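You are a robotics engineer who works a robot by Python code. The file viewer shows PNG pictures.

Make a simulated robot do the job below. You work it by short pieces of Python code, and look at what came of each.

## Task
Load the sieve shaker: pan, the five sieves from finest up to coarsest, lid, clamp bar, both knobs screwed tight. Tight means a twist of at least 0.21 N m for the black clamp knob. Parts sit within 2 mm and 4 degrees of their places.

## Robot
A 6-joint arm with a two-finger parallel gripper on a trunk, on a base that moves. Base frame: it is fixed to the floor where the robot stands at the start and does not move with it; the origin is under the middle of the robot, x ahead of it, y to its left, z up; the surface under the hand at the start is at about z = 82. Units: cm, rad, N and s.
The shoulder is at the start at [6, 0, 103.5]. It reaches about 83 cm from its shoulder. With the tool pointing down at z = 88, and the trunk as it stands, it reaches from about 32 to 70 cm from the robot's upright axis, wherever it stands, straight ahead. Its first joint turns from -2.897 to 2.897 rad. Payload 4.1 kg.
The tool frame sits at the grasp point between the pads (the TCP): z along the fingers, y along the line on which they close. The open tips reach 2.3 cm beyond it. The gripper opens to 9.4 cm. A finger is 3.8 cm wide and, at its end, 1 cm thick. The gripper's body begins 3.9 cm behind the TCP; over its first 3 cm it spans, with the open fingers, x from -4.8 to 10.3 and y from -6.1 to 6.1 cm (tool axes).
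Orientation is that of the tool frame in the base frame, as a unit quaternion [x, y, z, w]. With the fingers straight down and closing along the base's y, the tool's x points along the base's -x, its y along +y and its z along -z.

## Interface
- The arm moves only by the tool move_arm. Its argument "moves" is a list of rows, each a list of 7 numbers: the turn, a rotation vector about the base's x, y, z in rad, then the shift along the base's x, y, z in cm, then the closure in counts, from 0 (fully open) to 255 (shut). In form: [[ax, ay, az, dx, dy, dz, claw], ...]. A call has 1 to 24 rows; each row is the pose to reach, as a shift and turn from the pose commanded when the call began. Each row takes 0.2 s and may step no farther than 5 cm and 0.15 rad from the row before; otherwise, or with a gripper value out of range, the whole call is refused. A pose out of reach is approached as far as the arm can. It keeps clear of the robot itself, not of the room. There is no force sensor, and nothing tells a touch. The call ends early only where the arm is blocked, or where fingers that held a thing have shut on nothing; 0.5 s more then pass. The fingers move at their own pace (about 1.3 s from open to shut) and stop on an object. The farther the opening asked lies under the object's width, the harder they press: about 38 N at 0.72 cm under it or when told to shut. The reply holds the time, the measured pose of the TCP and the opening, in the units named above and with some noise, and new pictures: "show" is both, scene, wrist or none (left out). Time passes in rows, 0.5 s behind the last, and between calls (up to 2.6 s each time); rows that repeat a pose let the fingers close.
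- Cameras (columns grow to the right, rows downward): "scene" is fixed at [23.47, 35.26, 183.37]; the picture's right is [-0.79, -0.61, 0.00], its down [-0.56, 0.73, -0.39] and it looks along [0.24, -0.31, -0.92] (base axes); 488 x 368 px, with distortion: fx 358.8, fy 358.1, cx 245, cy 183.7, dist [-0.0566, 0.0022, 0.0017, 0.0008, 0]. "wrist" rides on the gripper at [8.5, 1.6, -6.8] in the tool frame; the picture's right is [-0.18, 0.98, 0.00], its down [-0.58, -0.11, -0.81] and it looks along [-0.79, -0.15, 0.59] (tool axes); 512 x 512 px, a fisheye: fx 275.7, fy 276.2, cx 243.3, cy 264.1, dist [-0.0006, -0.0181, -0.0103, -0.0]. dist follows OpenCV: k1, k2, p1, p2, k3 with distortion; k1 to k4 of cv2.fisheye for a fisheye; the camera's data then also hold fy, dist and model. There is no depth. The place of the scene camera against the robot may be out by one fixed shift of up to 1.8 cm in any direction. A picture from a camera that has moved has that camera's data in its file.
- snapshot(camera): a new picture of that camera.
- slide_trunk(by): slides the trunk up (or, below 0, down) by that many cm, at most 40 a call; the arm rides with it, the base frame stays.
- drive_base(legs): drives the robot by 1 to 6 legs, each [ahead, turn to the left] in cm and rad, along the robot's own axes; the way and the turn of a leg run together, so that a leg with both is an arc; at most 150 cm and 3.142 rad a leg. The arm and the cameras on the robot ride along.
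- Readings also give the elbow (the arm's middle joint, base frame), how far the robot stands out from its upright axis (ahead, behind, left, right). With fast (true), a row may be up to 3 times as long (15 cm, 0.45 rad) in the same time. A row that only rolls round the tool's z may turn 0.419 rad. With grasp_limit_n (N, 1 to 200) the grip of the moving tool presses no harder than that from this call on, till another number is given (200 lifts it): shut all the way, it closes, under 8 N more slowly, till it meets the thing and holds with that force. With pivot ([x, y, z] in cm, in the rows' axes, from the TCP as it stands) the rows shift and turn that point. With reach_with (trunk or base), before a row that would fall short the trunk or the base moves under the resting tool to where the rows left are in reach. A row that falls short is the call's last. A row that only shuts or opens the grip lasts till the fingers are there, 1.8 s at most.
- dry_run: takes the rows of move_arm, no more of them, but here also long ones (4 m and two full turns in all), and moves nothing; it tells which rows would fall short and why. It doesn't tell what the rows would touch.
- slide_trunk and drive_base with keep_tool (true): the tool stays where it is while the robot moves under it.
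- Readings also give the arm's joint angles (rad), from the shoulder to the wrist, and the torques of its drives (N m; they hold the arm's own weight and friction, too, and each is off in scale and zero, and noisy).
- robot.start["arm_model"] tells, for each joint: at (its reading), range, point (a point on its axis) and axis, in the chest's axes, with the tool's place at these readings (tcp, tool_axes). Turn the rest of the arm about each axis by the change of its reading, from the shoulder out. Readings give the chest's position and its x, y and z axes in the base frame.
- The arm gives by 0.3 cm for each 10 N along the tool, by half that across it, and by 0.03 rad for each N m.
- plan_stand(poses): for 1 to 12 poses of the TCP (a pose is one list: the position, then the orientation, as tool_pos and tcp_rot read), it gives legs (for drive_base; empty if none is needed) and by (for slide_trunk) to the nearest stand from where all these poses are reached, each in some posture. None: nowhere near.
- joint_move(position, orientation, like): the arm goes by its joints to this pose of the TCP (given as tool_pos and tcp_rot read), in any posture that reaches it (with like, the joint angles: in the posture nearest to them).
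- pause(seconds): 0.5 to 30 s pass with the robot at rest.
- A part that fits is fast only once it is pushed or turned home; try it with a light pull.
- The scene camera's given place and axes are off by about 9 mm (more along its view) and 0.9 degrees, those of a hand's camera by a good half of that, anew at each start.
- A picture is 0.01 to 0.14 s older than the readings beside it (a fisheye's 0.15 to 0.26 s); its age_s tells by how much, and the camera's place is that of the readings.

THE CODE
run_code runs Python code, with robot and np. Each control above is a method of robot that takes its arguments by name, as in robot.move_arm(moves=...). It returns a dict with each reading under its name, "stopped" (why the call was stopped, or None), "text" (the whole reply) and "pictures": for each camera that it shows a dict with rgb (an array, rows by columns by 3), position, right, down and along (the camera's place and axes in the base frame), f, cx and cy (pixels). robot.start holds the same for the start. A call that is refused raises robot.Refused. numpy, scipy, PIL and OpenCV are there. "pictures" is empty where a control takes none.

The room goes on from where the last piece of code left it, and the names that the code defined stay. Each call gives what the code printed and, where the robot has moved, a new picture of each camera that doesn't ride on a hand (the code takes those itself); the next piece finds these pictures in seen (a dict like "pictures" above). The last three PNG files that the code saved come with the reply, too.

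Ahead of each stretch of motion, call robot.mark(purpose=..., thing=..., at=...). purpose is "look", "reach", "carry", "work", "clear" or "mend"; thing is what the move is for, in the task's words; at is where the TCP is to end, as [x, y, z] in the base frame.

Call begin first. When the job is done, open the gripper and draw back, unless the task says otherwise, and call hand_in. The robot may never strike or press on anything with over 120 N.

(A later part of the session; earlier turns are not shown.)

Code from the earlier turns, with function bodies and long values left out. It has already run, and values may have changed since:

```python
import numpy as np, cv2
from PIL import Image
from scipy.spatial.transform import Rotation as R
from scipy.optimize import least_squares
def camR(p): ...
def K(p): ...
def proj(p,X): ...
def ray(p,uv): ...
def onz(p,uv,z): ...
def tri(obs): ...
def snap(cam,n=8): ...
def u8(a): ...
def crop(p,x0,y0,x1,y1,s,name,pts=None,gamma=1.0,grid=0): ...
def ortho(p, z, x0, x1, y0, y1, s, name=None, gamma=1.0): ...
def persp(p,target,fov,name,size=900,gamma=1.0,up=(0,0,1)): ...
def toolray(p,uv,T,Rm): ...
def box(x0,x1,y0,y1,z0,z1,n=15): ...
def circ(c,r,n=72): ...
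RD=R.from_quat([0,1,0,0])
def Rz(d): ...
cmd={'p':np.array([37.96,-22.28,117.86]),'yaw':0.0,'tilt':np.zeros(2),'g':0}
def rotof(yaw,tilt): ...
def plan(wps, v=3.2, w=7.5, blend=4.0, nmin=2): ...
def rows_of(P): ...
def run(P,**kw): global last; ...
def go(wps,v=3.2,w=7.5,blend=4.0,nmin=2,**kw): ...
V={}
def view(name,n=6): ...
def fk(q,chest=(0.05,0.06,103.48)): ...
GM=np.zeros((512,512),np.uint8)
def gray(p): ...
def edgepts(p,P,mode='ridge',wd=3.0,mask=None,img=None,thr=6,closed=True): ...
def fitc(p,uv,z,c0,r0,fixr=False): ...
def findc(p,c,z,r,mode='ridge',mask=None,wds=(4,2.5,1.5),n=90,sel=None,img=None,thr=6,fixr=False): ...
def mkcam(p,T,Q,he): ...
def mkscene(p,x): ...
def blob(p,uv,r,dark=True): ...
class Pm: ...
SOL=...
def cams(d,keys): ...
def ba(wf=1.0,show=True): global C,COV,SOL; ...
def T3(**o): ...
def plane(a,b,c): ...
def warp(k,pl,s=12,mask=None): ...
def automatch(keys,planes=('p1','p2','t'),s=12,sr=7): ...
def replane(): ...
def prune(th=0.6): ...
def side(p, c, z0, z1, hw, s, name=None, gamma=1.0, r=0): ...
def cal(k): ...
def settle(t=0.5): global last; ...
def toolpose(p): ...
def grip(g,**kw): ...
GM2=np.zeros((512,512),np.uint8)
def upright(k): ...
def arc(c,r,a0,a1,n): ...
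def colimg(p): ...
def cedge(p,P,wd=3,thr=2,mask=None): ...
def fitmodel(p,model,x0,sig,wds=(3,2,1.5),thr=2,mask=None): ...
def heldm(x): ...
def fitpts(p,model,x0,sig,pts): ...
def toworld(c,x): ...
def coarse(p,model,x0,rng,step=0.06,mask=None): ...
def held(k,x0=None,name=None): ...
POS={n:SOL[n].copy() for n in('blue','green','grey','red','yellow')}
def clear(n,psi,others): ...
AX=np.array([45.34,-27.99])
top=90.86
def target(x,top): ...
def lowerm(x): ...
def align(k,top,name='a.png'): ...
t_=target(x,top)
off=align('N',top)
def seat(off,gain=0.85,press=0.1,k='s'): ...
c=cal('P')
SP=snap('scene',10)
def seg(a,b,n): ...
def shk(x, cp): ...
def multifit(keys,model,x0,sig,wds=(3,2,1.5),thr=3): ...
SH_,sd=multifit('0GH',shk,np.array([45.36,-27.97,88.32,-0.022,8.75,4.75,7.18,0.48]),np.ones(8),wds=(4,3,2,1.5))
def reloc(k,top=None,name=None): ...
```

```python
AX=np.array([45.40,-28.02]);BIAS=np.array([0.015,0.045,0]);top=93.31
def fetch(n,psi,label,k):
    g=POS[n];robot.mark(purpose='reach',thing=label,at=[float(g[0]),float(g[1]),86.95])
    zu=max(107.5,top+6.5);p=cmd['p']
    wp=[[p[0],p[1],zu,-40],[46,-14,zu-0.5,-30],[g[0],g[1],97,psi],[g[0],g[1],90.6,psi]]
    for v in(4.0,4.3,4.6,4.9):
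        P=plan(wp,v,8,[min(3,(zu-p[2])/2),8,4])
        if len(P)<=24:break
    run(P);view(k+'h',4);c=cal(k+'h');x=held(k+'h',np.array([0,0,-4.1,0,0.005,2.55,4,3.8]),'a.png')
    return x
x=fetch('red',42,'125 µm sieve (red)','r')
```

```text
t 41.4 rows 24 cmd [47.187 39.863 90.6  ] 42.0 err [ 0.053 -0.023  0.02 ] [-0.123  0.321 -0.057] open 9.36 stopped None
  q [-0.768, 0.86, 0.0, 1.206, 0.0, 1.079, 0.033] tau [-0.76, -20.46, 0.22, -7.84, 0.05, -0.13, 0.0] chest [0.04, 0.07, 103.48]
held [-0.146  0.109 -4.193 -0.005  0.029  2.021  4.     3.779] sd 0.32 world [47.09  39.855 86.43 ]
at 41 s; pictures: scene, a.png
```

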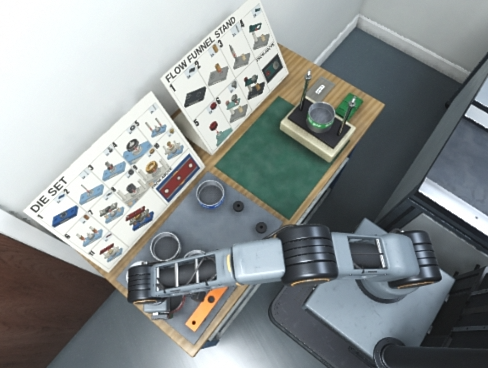

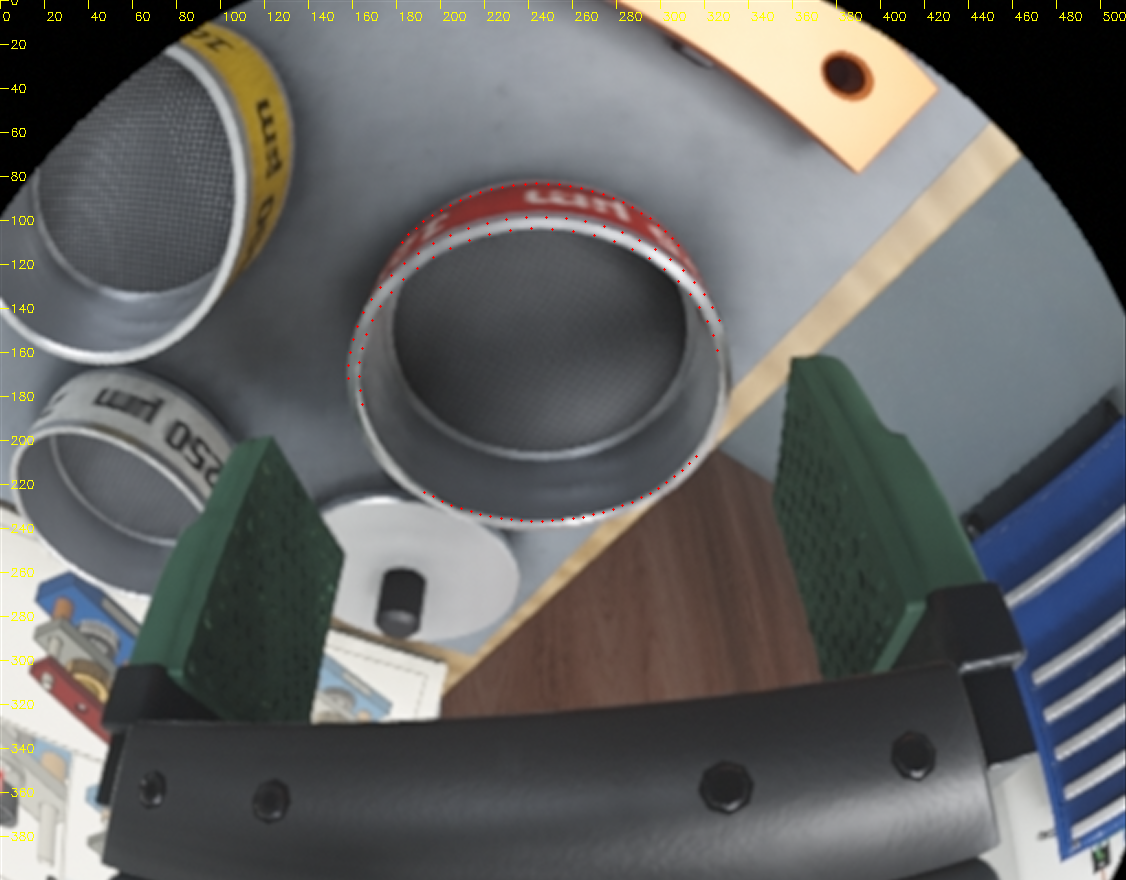

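```python
def heldm(x):
    Rt=R.from_rotvec([x[3],x[4],0]);c=x[:3];h=x[5];ro,ri=x[6:8]
    return [Rt.apply(P)+c for P in(arc((0,0,0),ro,-55,55,30),arc((0,0,0),ri,100,260,30),arc((0,0,0),ro,110,250,30),arc((0,0,-h),ro,122,215,30))]
def held(k,x0=None,name=None):
    u=upright(k);x=np.array([0,0,-0.35,0,0.005,2.45,4,3.8]) if x0 is None else x0
    x=coarse(u,heldm,x,(0.6,0.3,0.5),0.05);x,e,sd=fitmodel(u,heldm,x,np.array([1,1,1,.01,.01,.1,.001,.02]),wds=(2,1.5,1.2))
    print('held',x,'sd',round(sd,2),'world',toworld(C[k],x[:3]))
    if name:crop(u,0,0,512,400,2.2,name,grid=20,gamma=0.8,pts=np.vstack([proj(u,P) for P in heldm(x)]))
    return x
def align(k,top,name='a.png'):
    V[k]['mask']=GM2;c=reloc(k,top);x=held(k);u=upright(k);Qi=(c['QQ']*RD.inv()).inv()
    y0=Qi.apply(np.r_[AX,top]-c['TT']);m=np.zeros((512,512),np.uint8)
    cv2.fillConvexPoly(m,cv2.convexHull(np.round(proj(u,np.r_[circ(x[:3],4.05),circ(x[:3]-[0,0,2.6],4.1)])).astype(np.int32)),1)
    y=coarse(u,lowerm,y0,(0.4,0.4,0),0.03,m);y,e,sd=fitmodel(u,lowerm,y,np.array([1,1,.001]),wds=(1.5,1.2),mask=m)
    lw=toworld(c,y);pb=toworld(c,x[:3]+R.from_rotvec([x[3],x[4],0]).apply([0,0,-2.5]))
    print('lower',lw,round(sd,2),len(e),'held bottom',pb,'offset',lw-pb,'TT',c['TT'])
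    crop(u,110,50,380,320,3.6,name,gamma=0.8,pts=np.vstack([proj(u,P) for P in heldm(x)+lowerm(y)]))
    return x,lw
def take(n,xy,label,k):
    global t_
    psi=cmd['yaw'];go([[xy[0],xy[1],86.95,psi]],v=1.5);r=grip(255)
    view(k+'g',6);cal(k+'g');x=held(k+'g',name='b.png')
    assert 7.6<r['opening']<8.1 and np.abs(x[:2]).max()<0.4 and abs(x[2]+0.35)<0.3
    t_=target(x,top)-BIAS;print('target',t_);zu=max(107.5,top+7.5)
    robot.mark(purpose='carry',thing=label,at=[float(a) for a in t_])
    wp=[[xy[0],xy[1],97,psi],[46,-14,zu,-30],[t_[0],t_[1],zu,-40],[t_[0],t_[1],t_[2]+2.0,-40]]
    for v in(3.8,4.0,4.3,4.6,4.9):
        P=plan(wp,v,7.5,[4.5,8,3])
        if len(P)<=24:break
    run(P);settle();view(k+'a',8);return align(k+'a',top)
x,lw=take('red',(47.13,39.86),'125 µm sieve (red)','r')
```

```text
t 42.7 rows 5 cmd [47.13 39.86 86.95] 42.0 err [ 0.03  0.04 -0.05] [-0.189  0.173  0.05 ] open 9.36 stopped None
  q [-0.77, 0.916, 0.0, 1.218, 0.0, 1.011, 0.037] tau [-1.24, -20.77, 0.35, -7.99, -0.02, -0.17, -0.08] chest [0.05, 0.09, 103.48]
t 44.1 rows 1 cmd [47.13 39.86 86.95] 42.0 err [ 0.03 -0.12  0.12] [-0.107 -0.041  0.05 ] open 7.9 stopped None
  q [-0.77, 0.913, 0.0, 1.223, -0.002, 1.007, 0.037] tau [-1.29, -19.82, 0.33, -7.39, -0.03, -0.01, -0.06] chest [0.04, 0.07, 103.48]
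held [-0.03  -0.039 -0.487 -0.006  0.019  2.216  4.     3.784] sd 0.42 world [47.217 39.803 86.567]
target [ 45.456 -28.064  96.327]
t 49.4 rows 24 cmd [ 45.456 -28.064  98.327] -40.0 err [ 0.054  0.044 -0.147] [ 0.255  0.029 -0.133] open 7.9 stopped None
  q [0.618, 0.475, 0.0, 1.62, 0.002, 1.052, 0.08] tau [-1.25, -16.17, -0.32, -7.29, 0.03, -0.07, 0.0] chest [0.04, 0.07, 103.48]
t 49.9 err [ 0.054  0.044 -0.177] fk [ 0.055  0.103 -0.155] open 7.9 tau [-0.94, -15.88, 0.25, -8.15, 0.03, -0.04, -0.05]
reloc ra [0.046 0.001 0.005] [ 0.039  0.036 -0.017] 117 0.13 TT-cmd [ 0.023  0.106 -0.107]
held [-0.037 -0.029 -0.446 -0.     0.012  2.501  4.     3.789] sd 0.42 world [ 45.431 -27.954  97.775]
lower [ 45.485 -27.94   93.31 ] 0.12 39 held bottom [ 45.402 -27.924  95.275] offset [ 0.084 -0.016 -1.965] TT [ 45.479 -27.958  98.22 ]
at 50 s; pictures: scene, b.png, a.png
```

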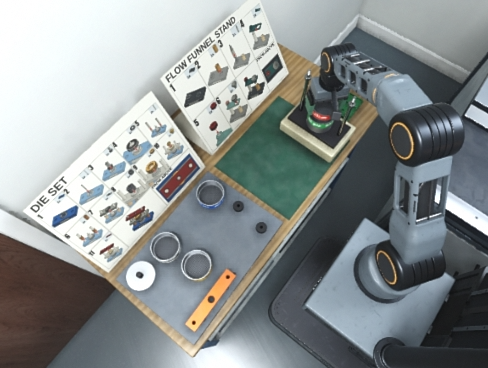

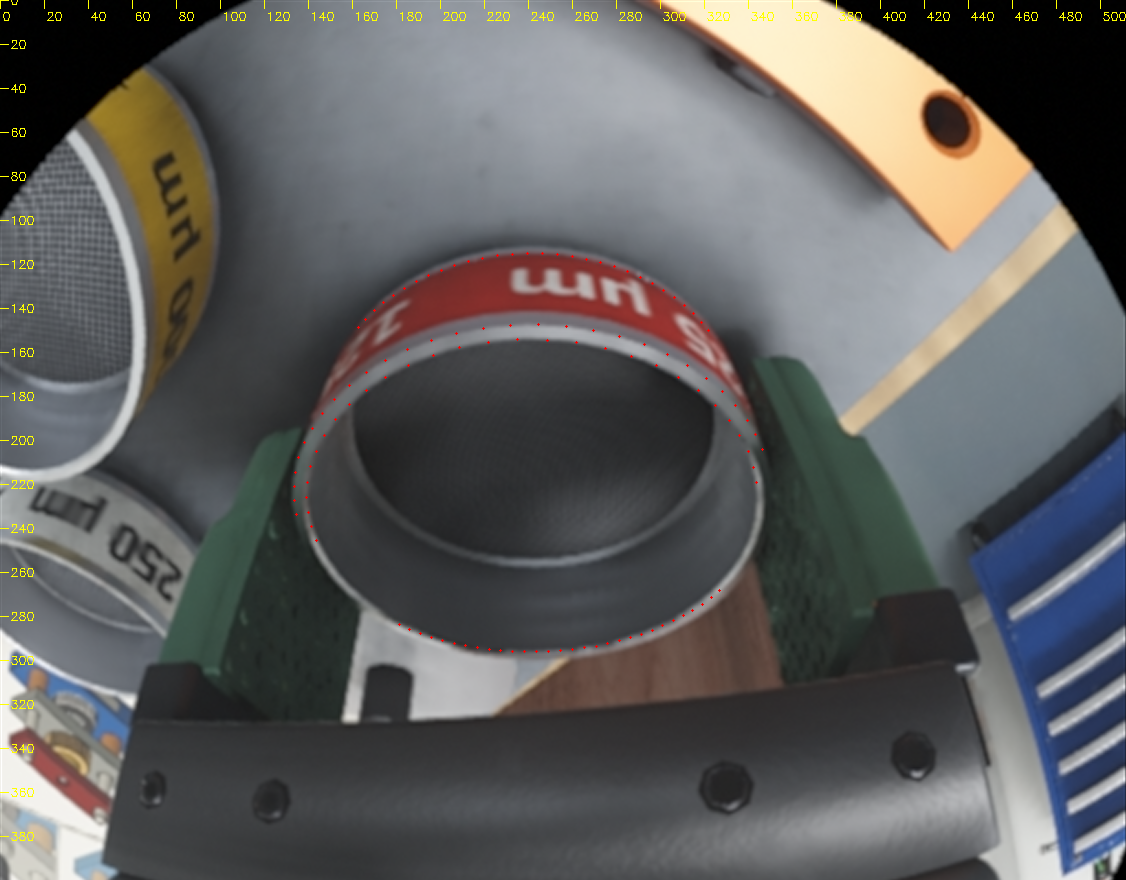

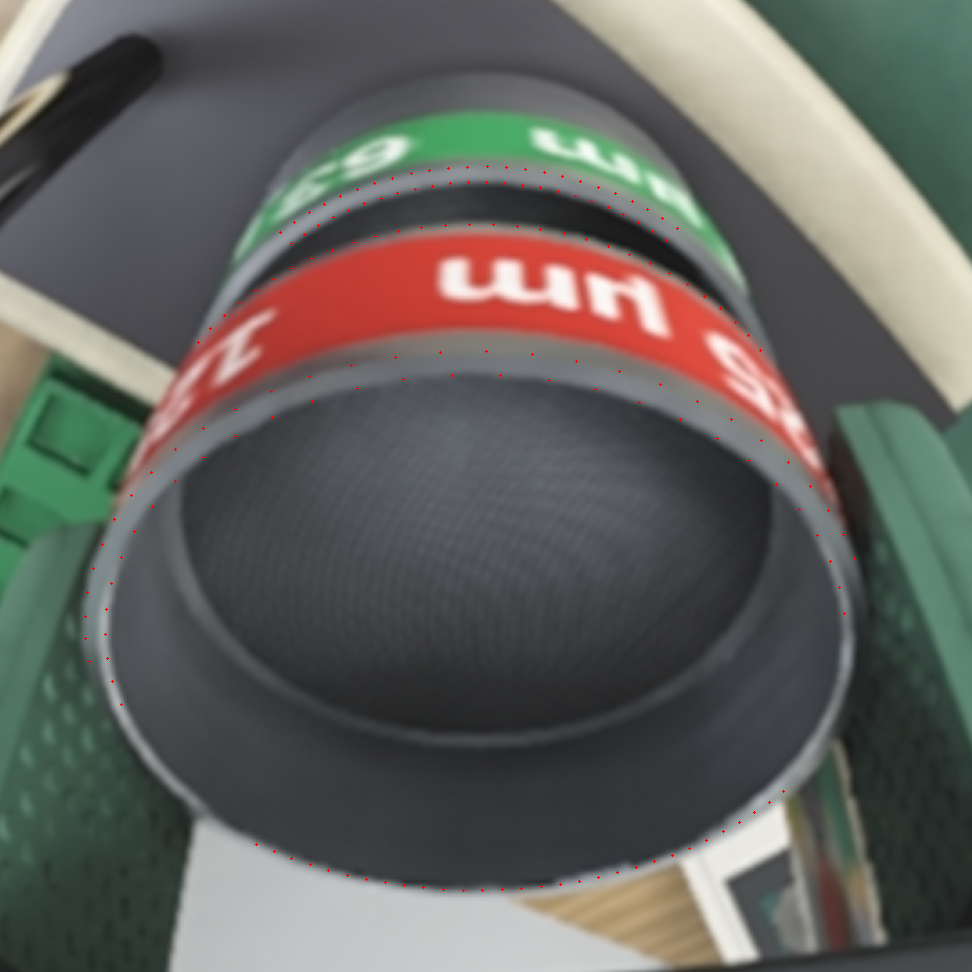

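```python
def seat(x,lw,label,k):
    global top
    c=C[k+'a'];e=c['TT']-cmd['p'];pb=toworld(c,x[:3]+R.from_rotvec([x[3]*.6,x[4]*.6,0]).apply([0,0,-2.5]))
    aim=np.r_[0.5*lw[:2]+0.5*AX,top];p=cmd['p']+aim-pb+0.8*(e-BIAS);z=p[2]-0.08
    go([[p[0],p[1],z+1.2,-40],[p[0],p[1],z,-40]],v=0.6,blend=0.4)
    view(k+'s',4);reloc(k+'s',top);x=held(k+'s',name='a.png');w=toworld(C[k+'s'],x[:3]);print('rise',w[2]-top,'off axis',w[:2]-AX)
    if w[2]-top>2.8 or np.linalg.norm(w[:2]-AX)>0.15:print('NOT RELEASED');return
    release(label,k)
def release(label,k):
    global top
    robot.mark(purpose='clear',thing=label,at=[45.4,-28,max(107.5,top+9)])
    grip(0);view(k+'o',6);reloc(k+'o',top+2.5);x=held(k+'o',name='a.png');w=toworld(C[k+'o'],x[:3]);print('rise',w[2]-top,'off axis',w[:2]-AX);top=top+2.5
seat(x,lw,'125 µm sieve (red)','r')
```

```text
t 51.4 rows 6 cmd [ 45.494 -28.064  96.197] -40.0 err [-0.104  0.034  0.273] [ 0.186  0.176 -0.133] open 7.9 stopped None
  q [0.618, 0.503, 0.0, 1.635, 0.0, 1.007, 0.082] tau [-1.12, -11.47, 0.48, -5.49, -0.16, -0.29, -0.05] chest [0.01, 0.09, 103.49]
reloc rs [ 0.049  0.022 -0.022] [ 0.027  0.022 -0.009] 104 0.12 TT-cmd [0.022 0.065 0.222]
held [-0.025 -0.044 -0.464 -0.002  0.01   2.301  4.     3.79 ] sd 0.36 world [ 45.468 -28.015  95.955]
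rise 2.6447044952491012 off axis [0.068 0.005]
t 52.4 rows 1 cmd [ 45.494 -28.064  96.197] -40.0 err [-0.084  0.044 -0.097] [ 0.186  0.176 -0.133] open 9.42 stopped None
  q [0.618, 0.504, 0.0, 1.641, 0.0, 1.0, 0.082] tau [-1.54, -16.24, 0.13, -7.33, 0.01, -0.09, -0.04] chest [0.05, 0.05, 103.47]
reloc ro [ 0.067  0.007 -0.024] [ 0.031  0.093 -0.032] 107 0.15 TT-cmd [ 0.024  0.07  -0.112]
held [-0.03  -0.035 -0.115 -0.001  0.009  2.303  4.     3.792] sd 0.4 world [ 45.472 -28.001  95.969]
rise 2.6592277255352457 off axis [0.072 0.019]
at 52 s; pictures: scene, a.png
```

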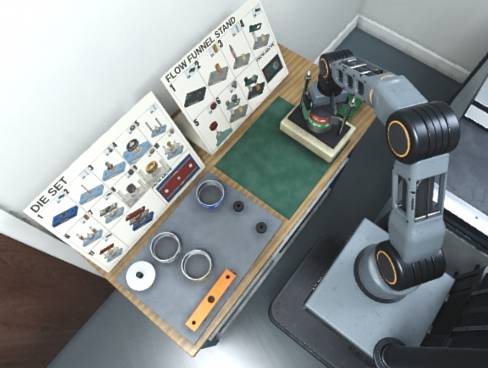

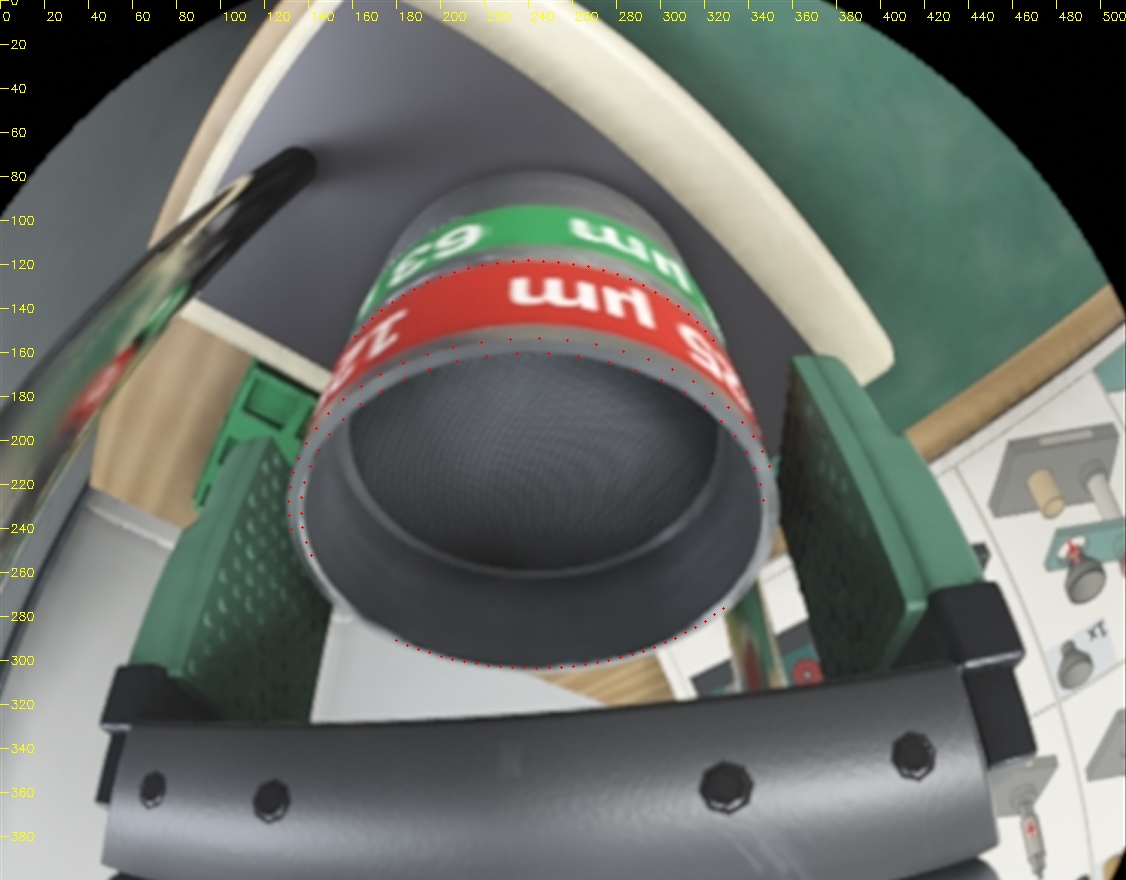

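```python
Image.fromarray(np.hstack([side(C['ro'],(45.47,-27.98),87.5,97,4.5,60,r=4.0,gamma=0.8),side(C['ra'],(45.48,-27.95),87.5,97,4.5,60,r=4.0,gamma=0.8)])).save('a.png')
```

```text
at 52 s; pictures: a.png
```

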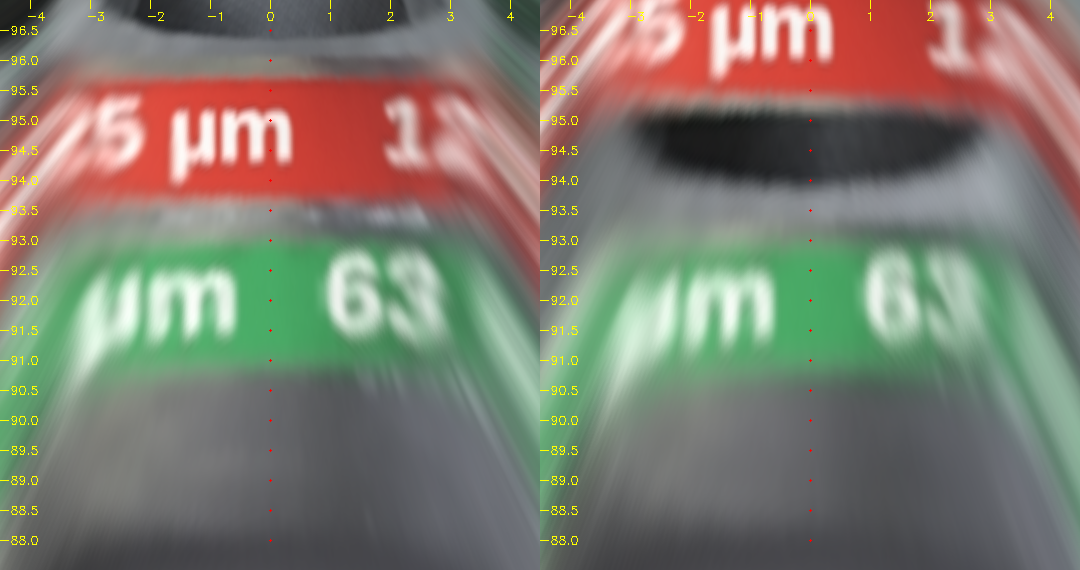

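```python
top=95.98
def target(x,top):
    d=Rz(-40).apply(x[:3]+R.from_rotvec([x[3]*.4,x[4]*.4,0]).apply([0,0,-2.6]));return np.r_[AX,top]-d
def seat(x,lw,label,k):
    c=C[k+'a'];e=c['TT']-cmd['p'];pb=toworld(c,x[:3]+R.from_rotvec([x[3]*.3,x[4]*.3,0]).apply([0,0,-2.6]))
    aim=np.r_[0.4*lw[:2]+0.6*AX,top];p=cmd['p']+aim-pb+0.8*(e-BIAS);z=p[2]-0.1
    go([[p[0],p[1],z+1.2,-40],[p[0],p[1],z,-40]],v=0.6,blend=0.4)
    view(k+'s',4);reloc(k+'s',top);x=held(k+'s',name='a.png');w=toworld(C[k+'s'],x[:3]);print('rise',w[2]-top,'off axis',w[:2]-AX)
    if w[2]-top>2.85 or np.linalg.norm(w[:2]-AX)>0.15:print('NOT RELEASED');return
    release(label,k)
def release(label,k):
    global top
    robot.mark(purpose='clear',thing=label,at=[45.4,-28,max(107.5,top+9)])
    grip(0);view(k+'o',6);reloc(k+'o',top+2.6);x=held(k+'o',name='a.png');w=toworld(C[k+'o'],x[:3]);print('rise',w[2]-top,'off axis',w[:2]-AX);top=top+2.6
x=fetch('grey',48,'250 µm sieve (grey)','e')
```

```text
t 57.2 rows 22 cmd [56.983 30.633 90.6  ] 48.0 err [0.077 0.167 0.01 ] [0.105 0.047 0.053] open 9.42 stopped None
  q [-0.541, 0.946, 0.0, 1.047, 0.002, 1.147, -0.298] tau [-0.91, -21.67, -0.31, -7.6, -0.01, -0.18, -0.07] chest [0.04, 0.07, 103.48]
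held [-0.259  0.037 -4.405 -0.008  0.033  2.233  4.     3.782] sd 0.2 world [56.927 30.669 86.19 ]
at 57 s; pictures: scene, a.png
```

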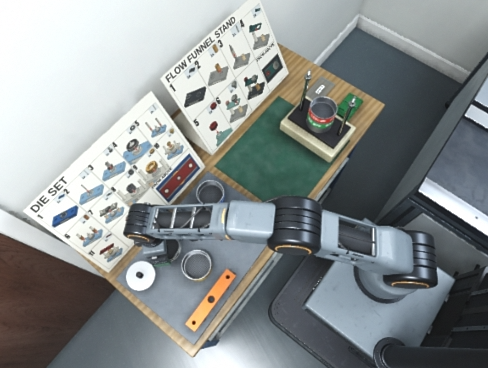

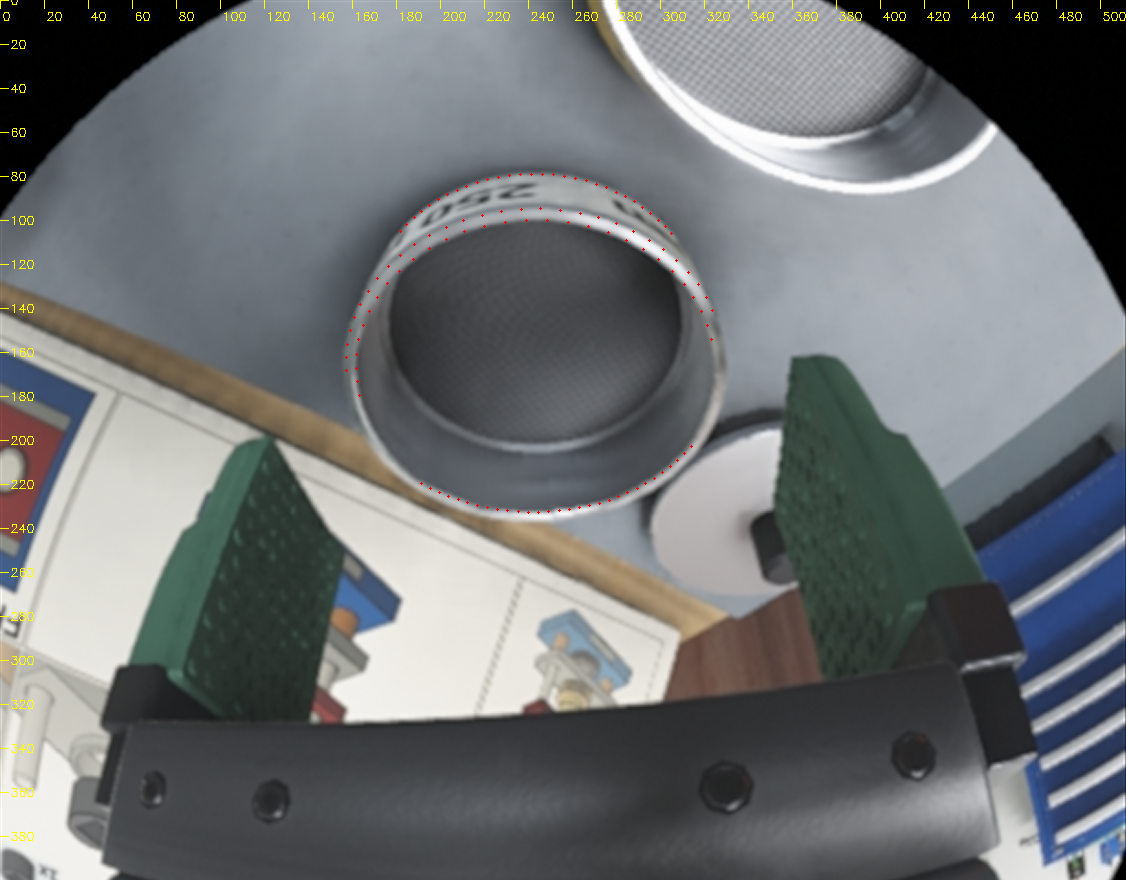

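```python
x,lw=take('grey',(56.93,30.62),'250 µm sieve (grey)','e')
```

```text
t 58.6 rows 5 cmd [56.93 30.62 86.95] 48.0 err [ 0.04 -0.1   0.02] [0.209 0.093 0.053] open 9.42 stopped None
  q [-0.541, 0.99, 0.0, 1.08, 0.002, 1.07, -0.3] tau [-0.41, -20.74, 0.3, -7.77, -0.01, 0.02, -0.09] chest [0.05, 0.08, 103.48]
t 60.0 rows 1 cmd [56.93 30.62 86.95] 48.0 err [-0.09 -0.14 -0.09] [0.209 0.093 0.053] open 7.95 stopped None
  q [-0.539, 0.988, 0.0, 1.084, 0.002, 1.068, -0.3] tau [-1.16, -20.65, 0.35, -7.41, 0.1, -0.07, -0.1] chest [0.04, 0.07, 103.48]
held [ 0.056 -0.025 -0.359  0.002  0.02   2.328  4.     3.785] sd 0.39 world [56.921 30.561 86.545]
target [ 45.373 -28.024  98.939]
t 64.9 rows 22 cmd [ 45.373 -28.024 100.939] -40.0 err [-0.193 -0.046  0.091] [-0.029  0.255  0.122] open 7.95 stopped None
  q [0.621, 0.435, 0.0, 1.595, -0.002, 1.115, 0.077] tau [-1.13, -16.02, 0.1, -7.98, 0.14, 0.02, -0.05] chest [0.04, 0.06, 103.48]
t 65.4 err [-0.183 -0.046  0.091] fk [-0.091  0.01   0.016] open 7.95 tau [-1.12, -15.28, 0.28, -8.02, 0.04, -0.12, 0.0]
reloc ea [ 0.009  0.06  -0.025] [0.073 0.064 0.035] 119 0.14 TT-cmd [-0.156  0.051  0.019]
held [ 0.014 -0.027 -0.335 -0.     0.007  2.26   4.     3.743] sd 0.3 world [ 45.21  -28.003 100.623]
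lower [ 45.485 -28.01   95.98 ] 0.26 30 held bottom [ 45.188 -27.988  98.124] offset [ 0.297 -0.022 -2.144] TT [ 45.217 -27.974 100.958]
at 65 s; pictures: scene, b.png, a.png
```

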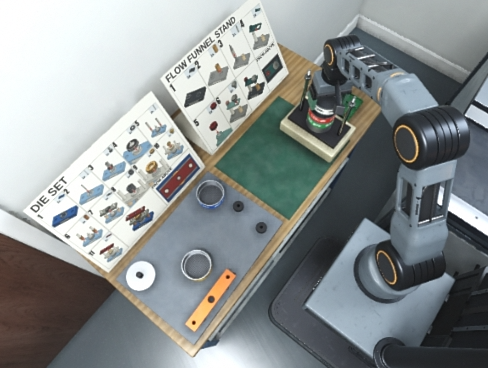

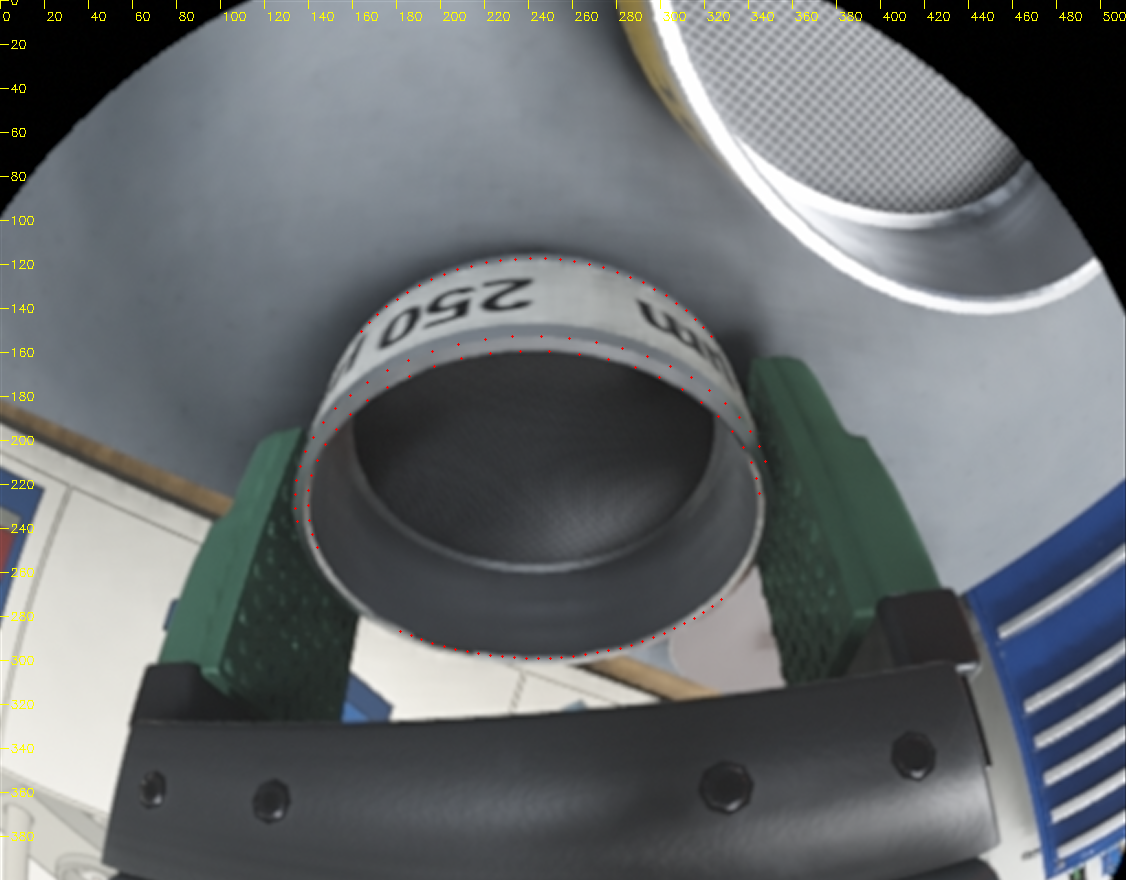

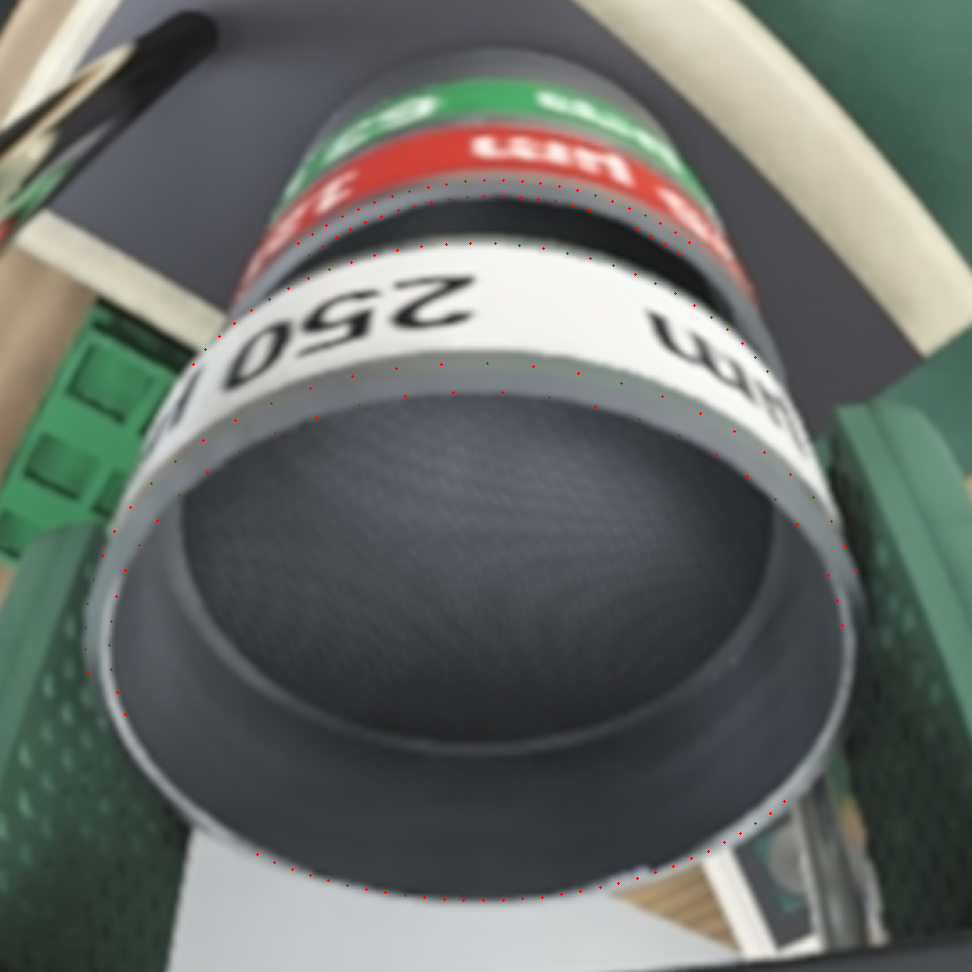

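```python
x[0]=0.05
seat(x,lw,'250 µm sieve (grey)','e')
```

```text
t 66.6 rows 6 cmd [ 45.445 -28.018  98.811] -40.0 err [0.035 0.088 0.099] [0.039 0.108 0.122] open 7.95 stopped None
  q [0.618, 0.463, 0.0, 1.614, 0.0, 1.066, 0.08] tau [-1.62, -14.5, 0.42, -7.32, 0.11, -0.13, -0.06] chest [0.03, 0.05, 103.48]
reloc es [0.032 0.029 0.23 ] [0.049 0.187 0.027] 121 0.15 TT-cmd [0.032 0.11  0.362]
held [ 0.043 -0.034 -0.339  0.004  0.009  2.303  4.     3.767] sd 0.41 world [ 45.487 -27.961  98.834]
rise 2.854113256060984 off axis [0.087 0.059]
NOT RELEASED
at 67 s; pictures: scene, a.png
```

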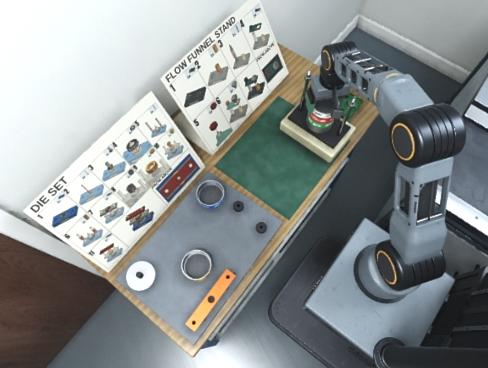

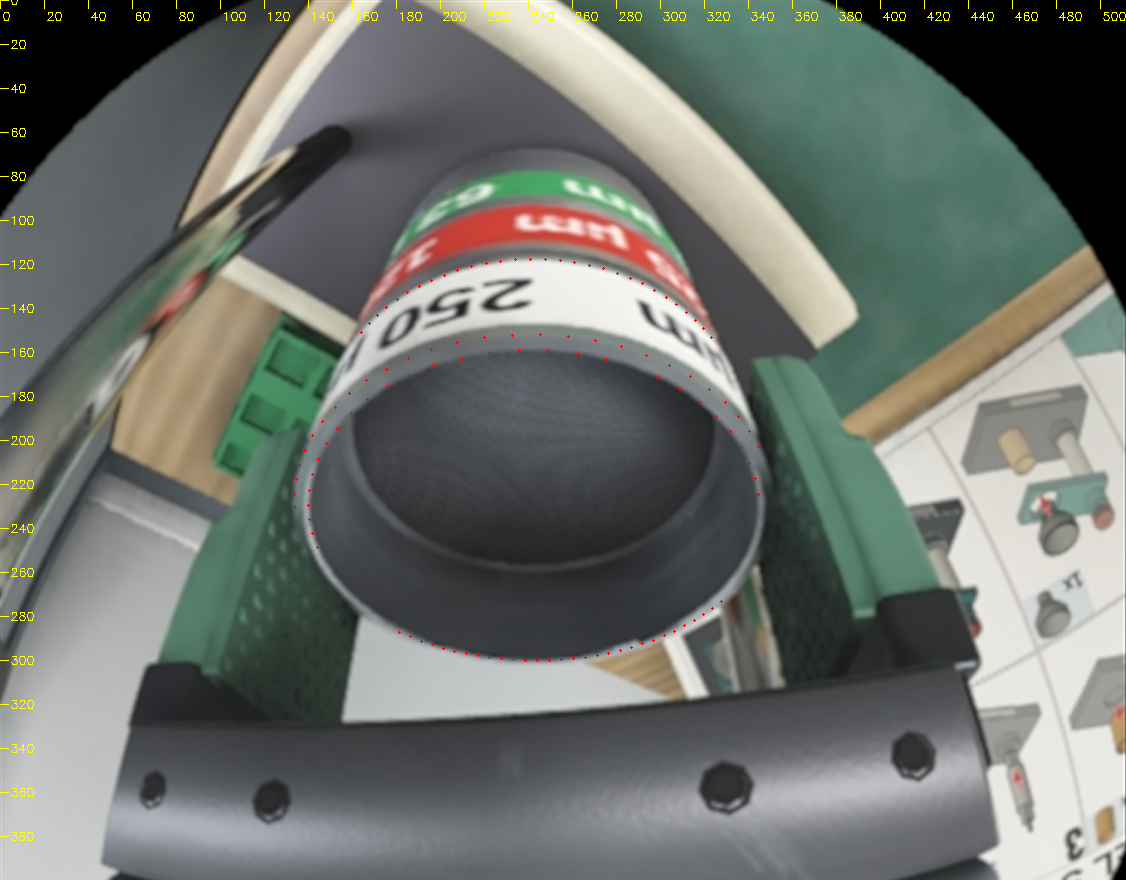

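```python
release('250 µm sieve (grey)','e');print(top)
def seat(x,lw,label,k):
    c=C[k+'a'];e=c['TT']-cmd['p'];pb=toworld(c,x[:3]+R.from_rotvec([x[3]*.3,x[4]*.3,0]).apply([0,0,-2.6]))
    aim=np.r_[0.35*lw[:2]+0.65*AX,top];p=cmd['p']+aim-pb+0.9*(e-BIAS);z=p[2]-0.1
    go([[p[0],p[1],z+1.2,-40],[p[0],p[1],z,-40]],v=0.6,blend=0.4)
    view(k+'s',4);reloc(k+'s',top);x=held(k+'s',name='a.png');w=toworld(C[k+'s'],x[:3]);w[2]=V[k+'s']['tp'][0][2]+x[2];print('rise',w[2]-top,'off axis',w[:2]-AX)
    if w[2]-top>2.85 or np.linalg.norm(w[:2]-AX)>0.15:print('NOT RELEASED');return
    release(label,k)
```

```text
t 67.4 rows 1 cmd [ 45.445 -28.018  98.811] -40.0 err [ 0.005  0.048 -0.031] [0.    0.    0.014] open 9.38 stopped None
  q [0.618, 0.464, 0.0, 1.616, 0.0, 1.061, 0.079] tau [-1.09, -15.43, 0.55, -7.59, -0.08, -0.03, -0.03] chest [0.04, 0.06, 103.47]
reloc eo [ 0.028  0.065 -0.011] [0.113 0.032 0.01 ] 117 0.16 TT-cmd [0.004 0.088 0.   ]
held [ 0.059 -0.03  -0.23  -0.001  0.011  2.322  4.     3.783] sd 0.34 world [ 45.475 -27.99   98.582]
rise 2.6016535001022447 off axis [0.075 0.03 ]
98.58
at 67 s; pictures: scene, a.png
```

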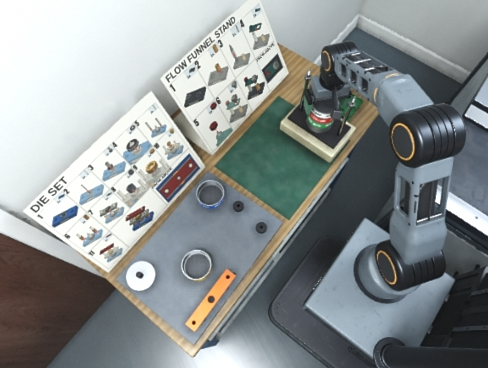

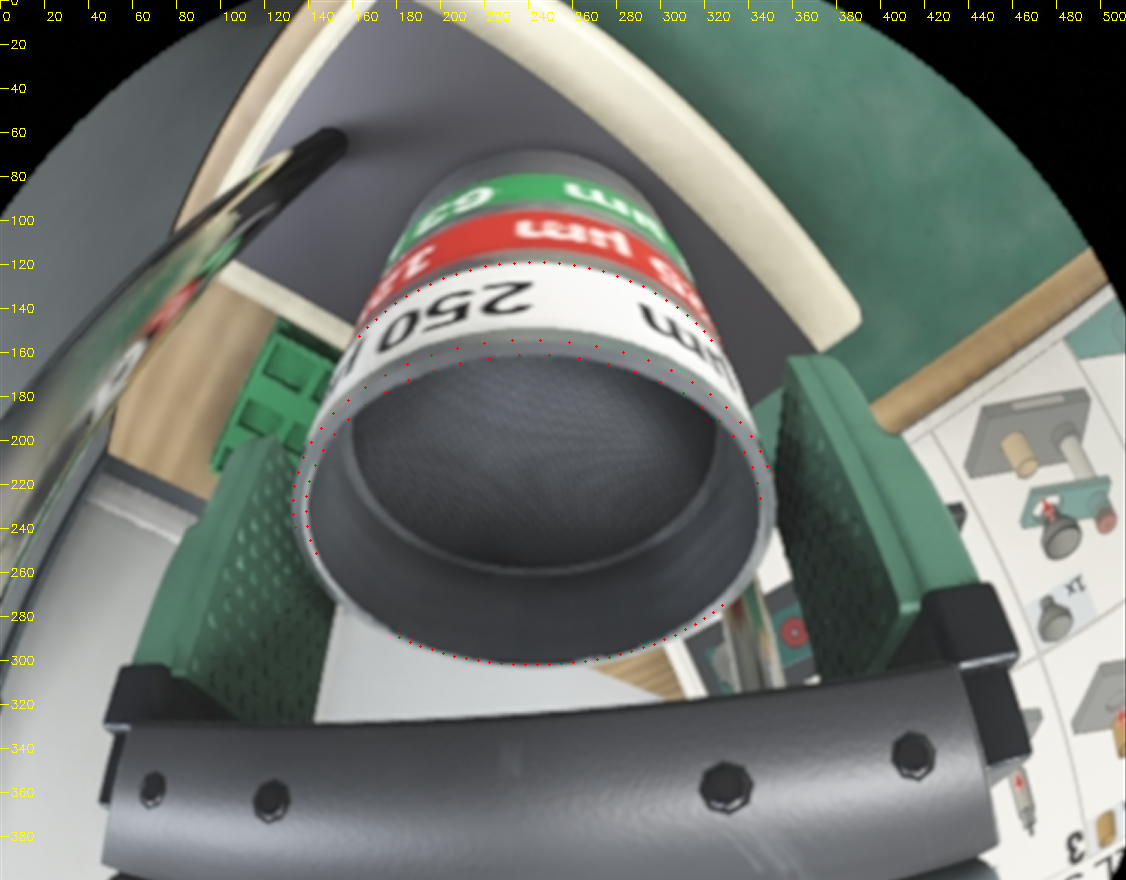

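```python
BIAS=np.array([0.02,0.07,0])
def fetch(n,psi,label,k):
    g=POS[n];robot.mark(purpose='reach',thing=label,at=[float(g[0]),float(g[1]),86.95])
    zu=max(107.5,top+7.5);p=cmd['p']
    wp=[[p[0],p[1],zu,-40],[46,-14,zu-0.5,-32],[g[0],g[1],97,psi],[g[0],g[1],90.6,psi]]
    for v in(3.8,4.0,4.3,4.6,4.9):
        P=plan(wp,v,8,[min(3,(zu-p[2])/2),8,4])
        if len(P)<=24:break
    run(P);view(k+'h',4);c=cal(k+'h');x=held(k+'h',np.array([0,0,-4.1,0,0.005,2.55,4,3.8]),'a.png')
    return x
x=fetch('blue',-10,'500 µm sieve (blue)','b')
```

```text
t 71.2 rows 17 cmd [57.394 10.825 90.6  ] -10.0 err [ 0.176  0.195 -0.03 ] [ 0.02   0.228 -0.098] open 9.38 stopped None
  q [-0.209, 0.714, 0.0, 1.471, 0.0, 0.96, 0.387] tau [-1.09, -18.62, -0.15, -6.78, 0.07, -0.17, -0.06] chest [0.04, 0.06, 103.48]
held [-0.226 -0.278 -4.343 -0.007  0.04   2.     4.     3.794] sd 0.32 world [57.284 10.773 86.213]
at 71 s; pictures: scene, a.png
```

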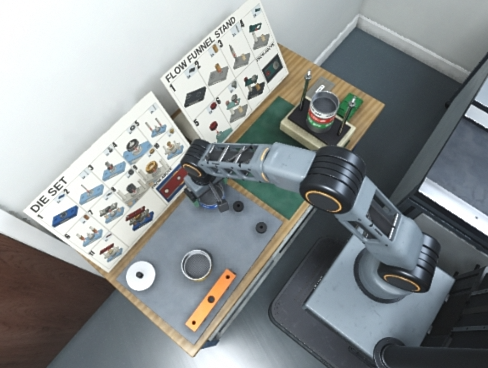

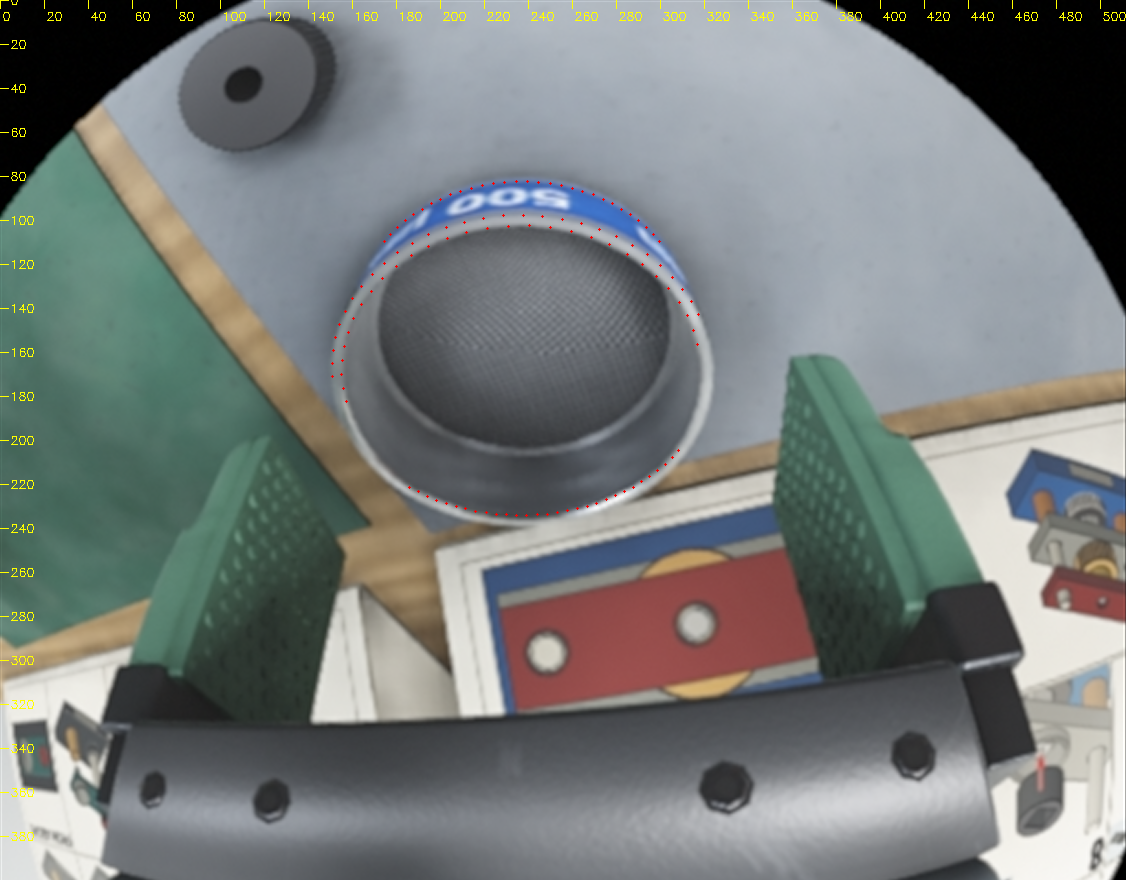

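```python
x,lw=take('blue',(57.32,10.78),'500 µm sieve (blue)','b')
```

```text
t 72.7 rows 5 cmd [57.32 10.78 86.95] -10.0 err [0.01 0.05 0.  ] [-0.104  0.124 -0.098] open 9.38 stopped None
  q [-0.208, 0.768, 0.0, 1.496, 0.0, 0.88, 0.386] tau [-1.38, -18.11, 0.52, -7.39, -0.02, -0.14, 0.0] chest [0.04, 0.07, 103.48]
t 73.9 rows 1 cmd [57.32 10.78 86.95] -10.0 err [0.02 0.07 0.01] [-0.104  0.124 -0.098] open 7.84 stopped None
  q [-0.209, 0.77, 0.0, 1.494, 0.0, 0.881, 0.386] tau [-0.88, -18.13, -0.03, -7.45, 0.17, 0.0, -0.01] chest [0.04, 0.07, 103.48]
held [-0.051 -0.043 -0.391 -0.003  0.014  2.244  4.     3.807] sd 0.29 world [57.291 10.838 86.602]
target [ 45.46  -28.097 101.57 ]
t 77.7 rows 17 cmd [ 45.46  -28.097 103.57 ] -40.0 err [-0.06   0.177 -0.11 ] [ 0.108 -0.039  0.122] open 7.84 stopped None
  q [0.621, 0.408, 0.0, 1.55, 0.003, 1.185, 0.075] tau [-0.91, -15.84, 0.01, -8.16, -0.03, -0.05, -0.06] chest [0.06, 0.05, 103.48]
t 78.2 err [-0.06   0.047  0.17 ] fk [-0.145  0.12   0.121] open 7.84 tau [-1.1, -15.73, 0.19, -8.54, 0.07, -0.01, -0.04]
reloc ba [-0.002  0.071 -0.023] [0.042 0.033 0.021] 125 0.17 TT-cmd [-0.167  0.178  0.135]
held [-0.045 -0.037 -0.391  0.001  0.013  2.509  4.     3.801] sd 0.29 world [ 45.235 -27.917 103.315]
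lower [ 45.429 -27.912  98.581] 0.15 24 held bottom [ 45.214 -27.883 100.815] offset [ 0.215 -0.029 -2.235] TT [ 45.293 -27.919 103.706]
at 78 s; pictures: scene, b.png, a.png
```

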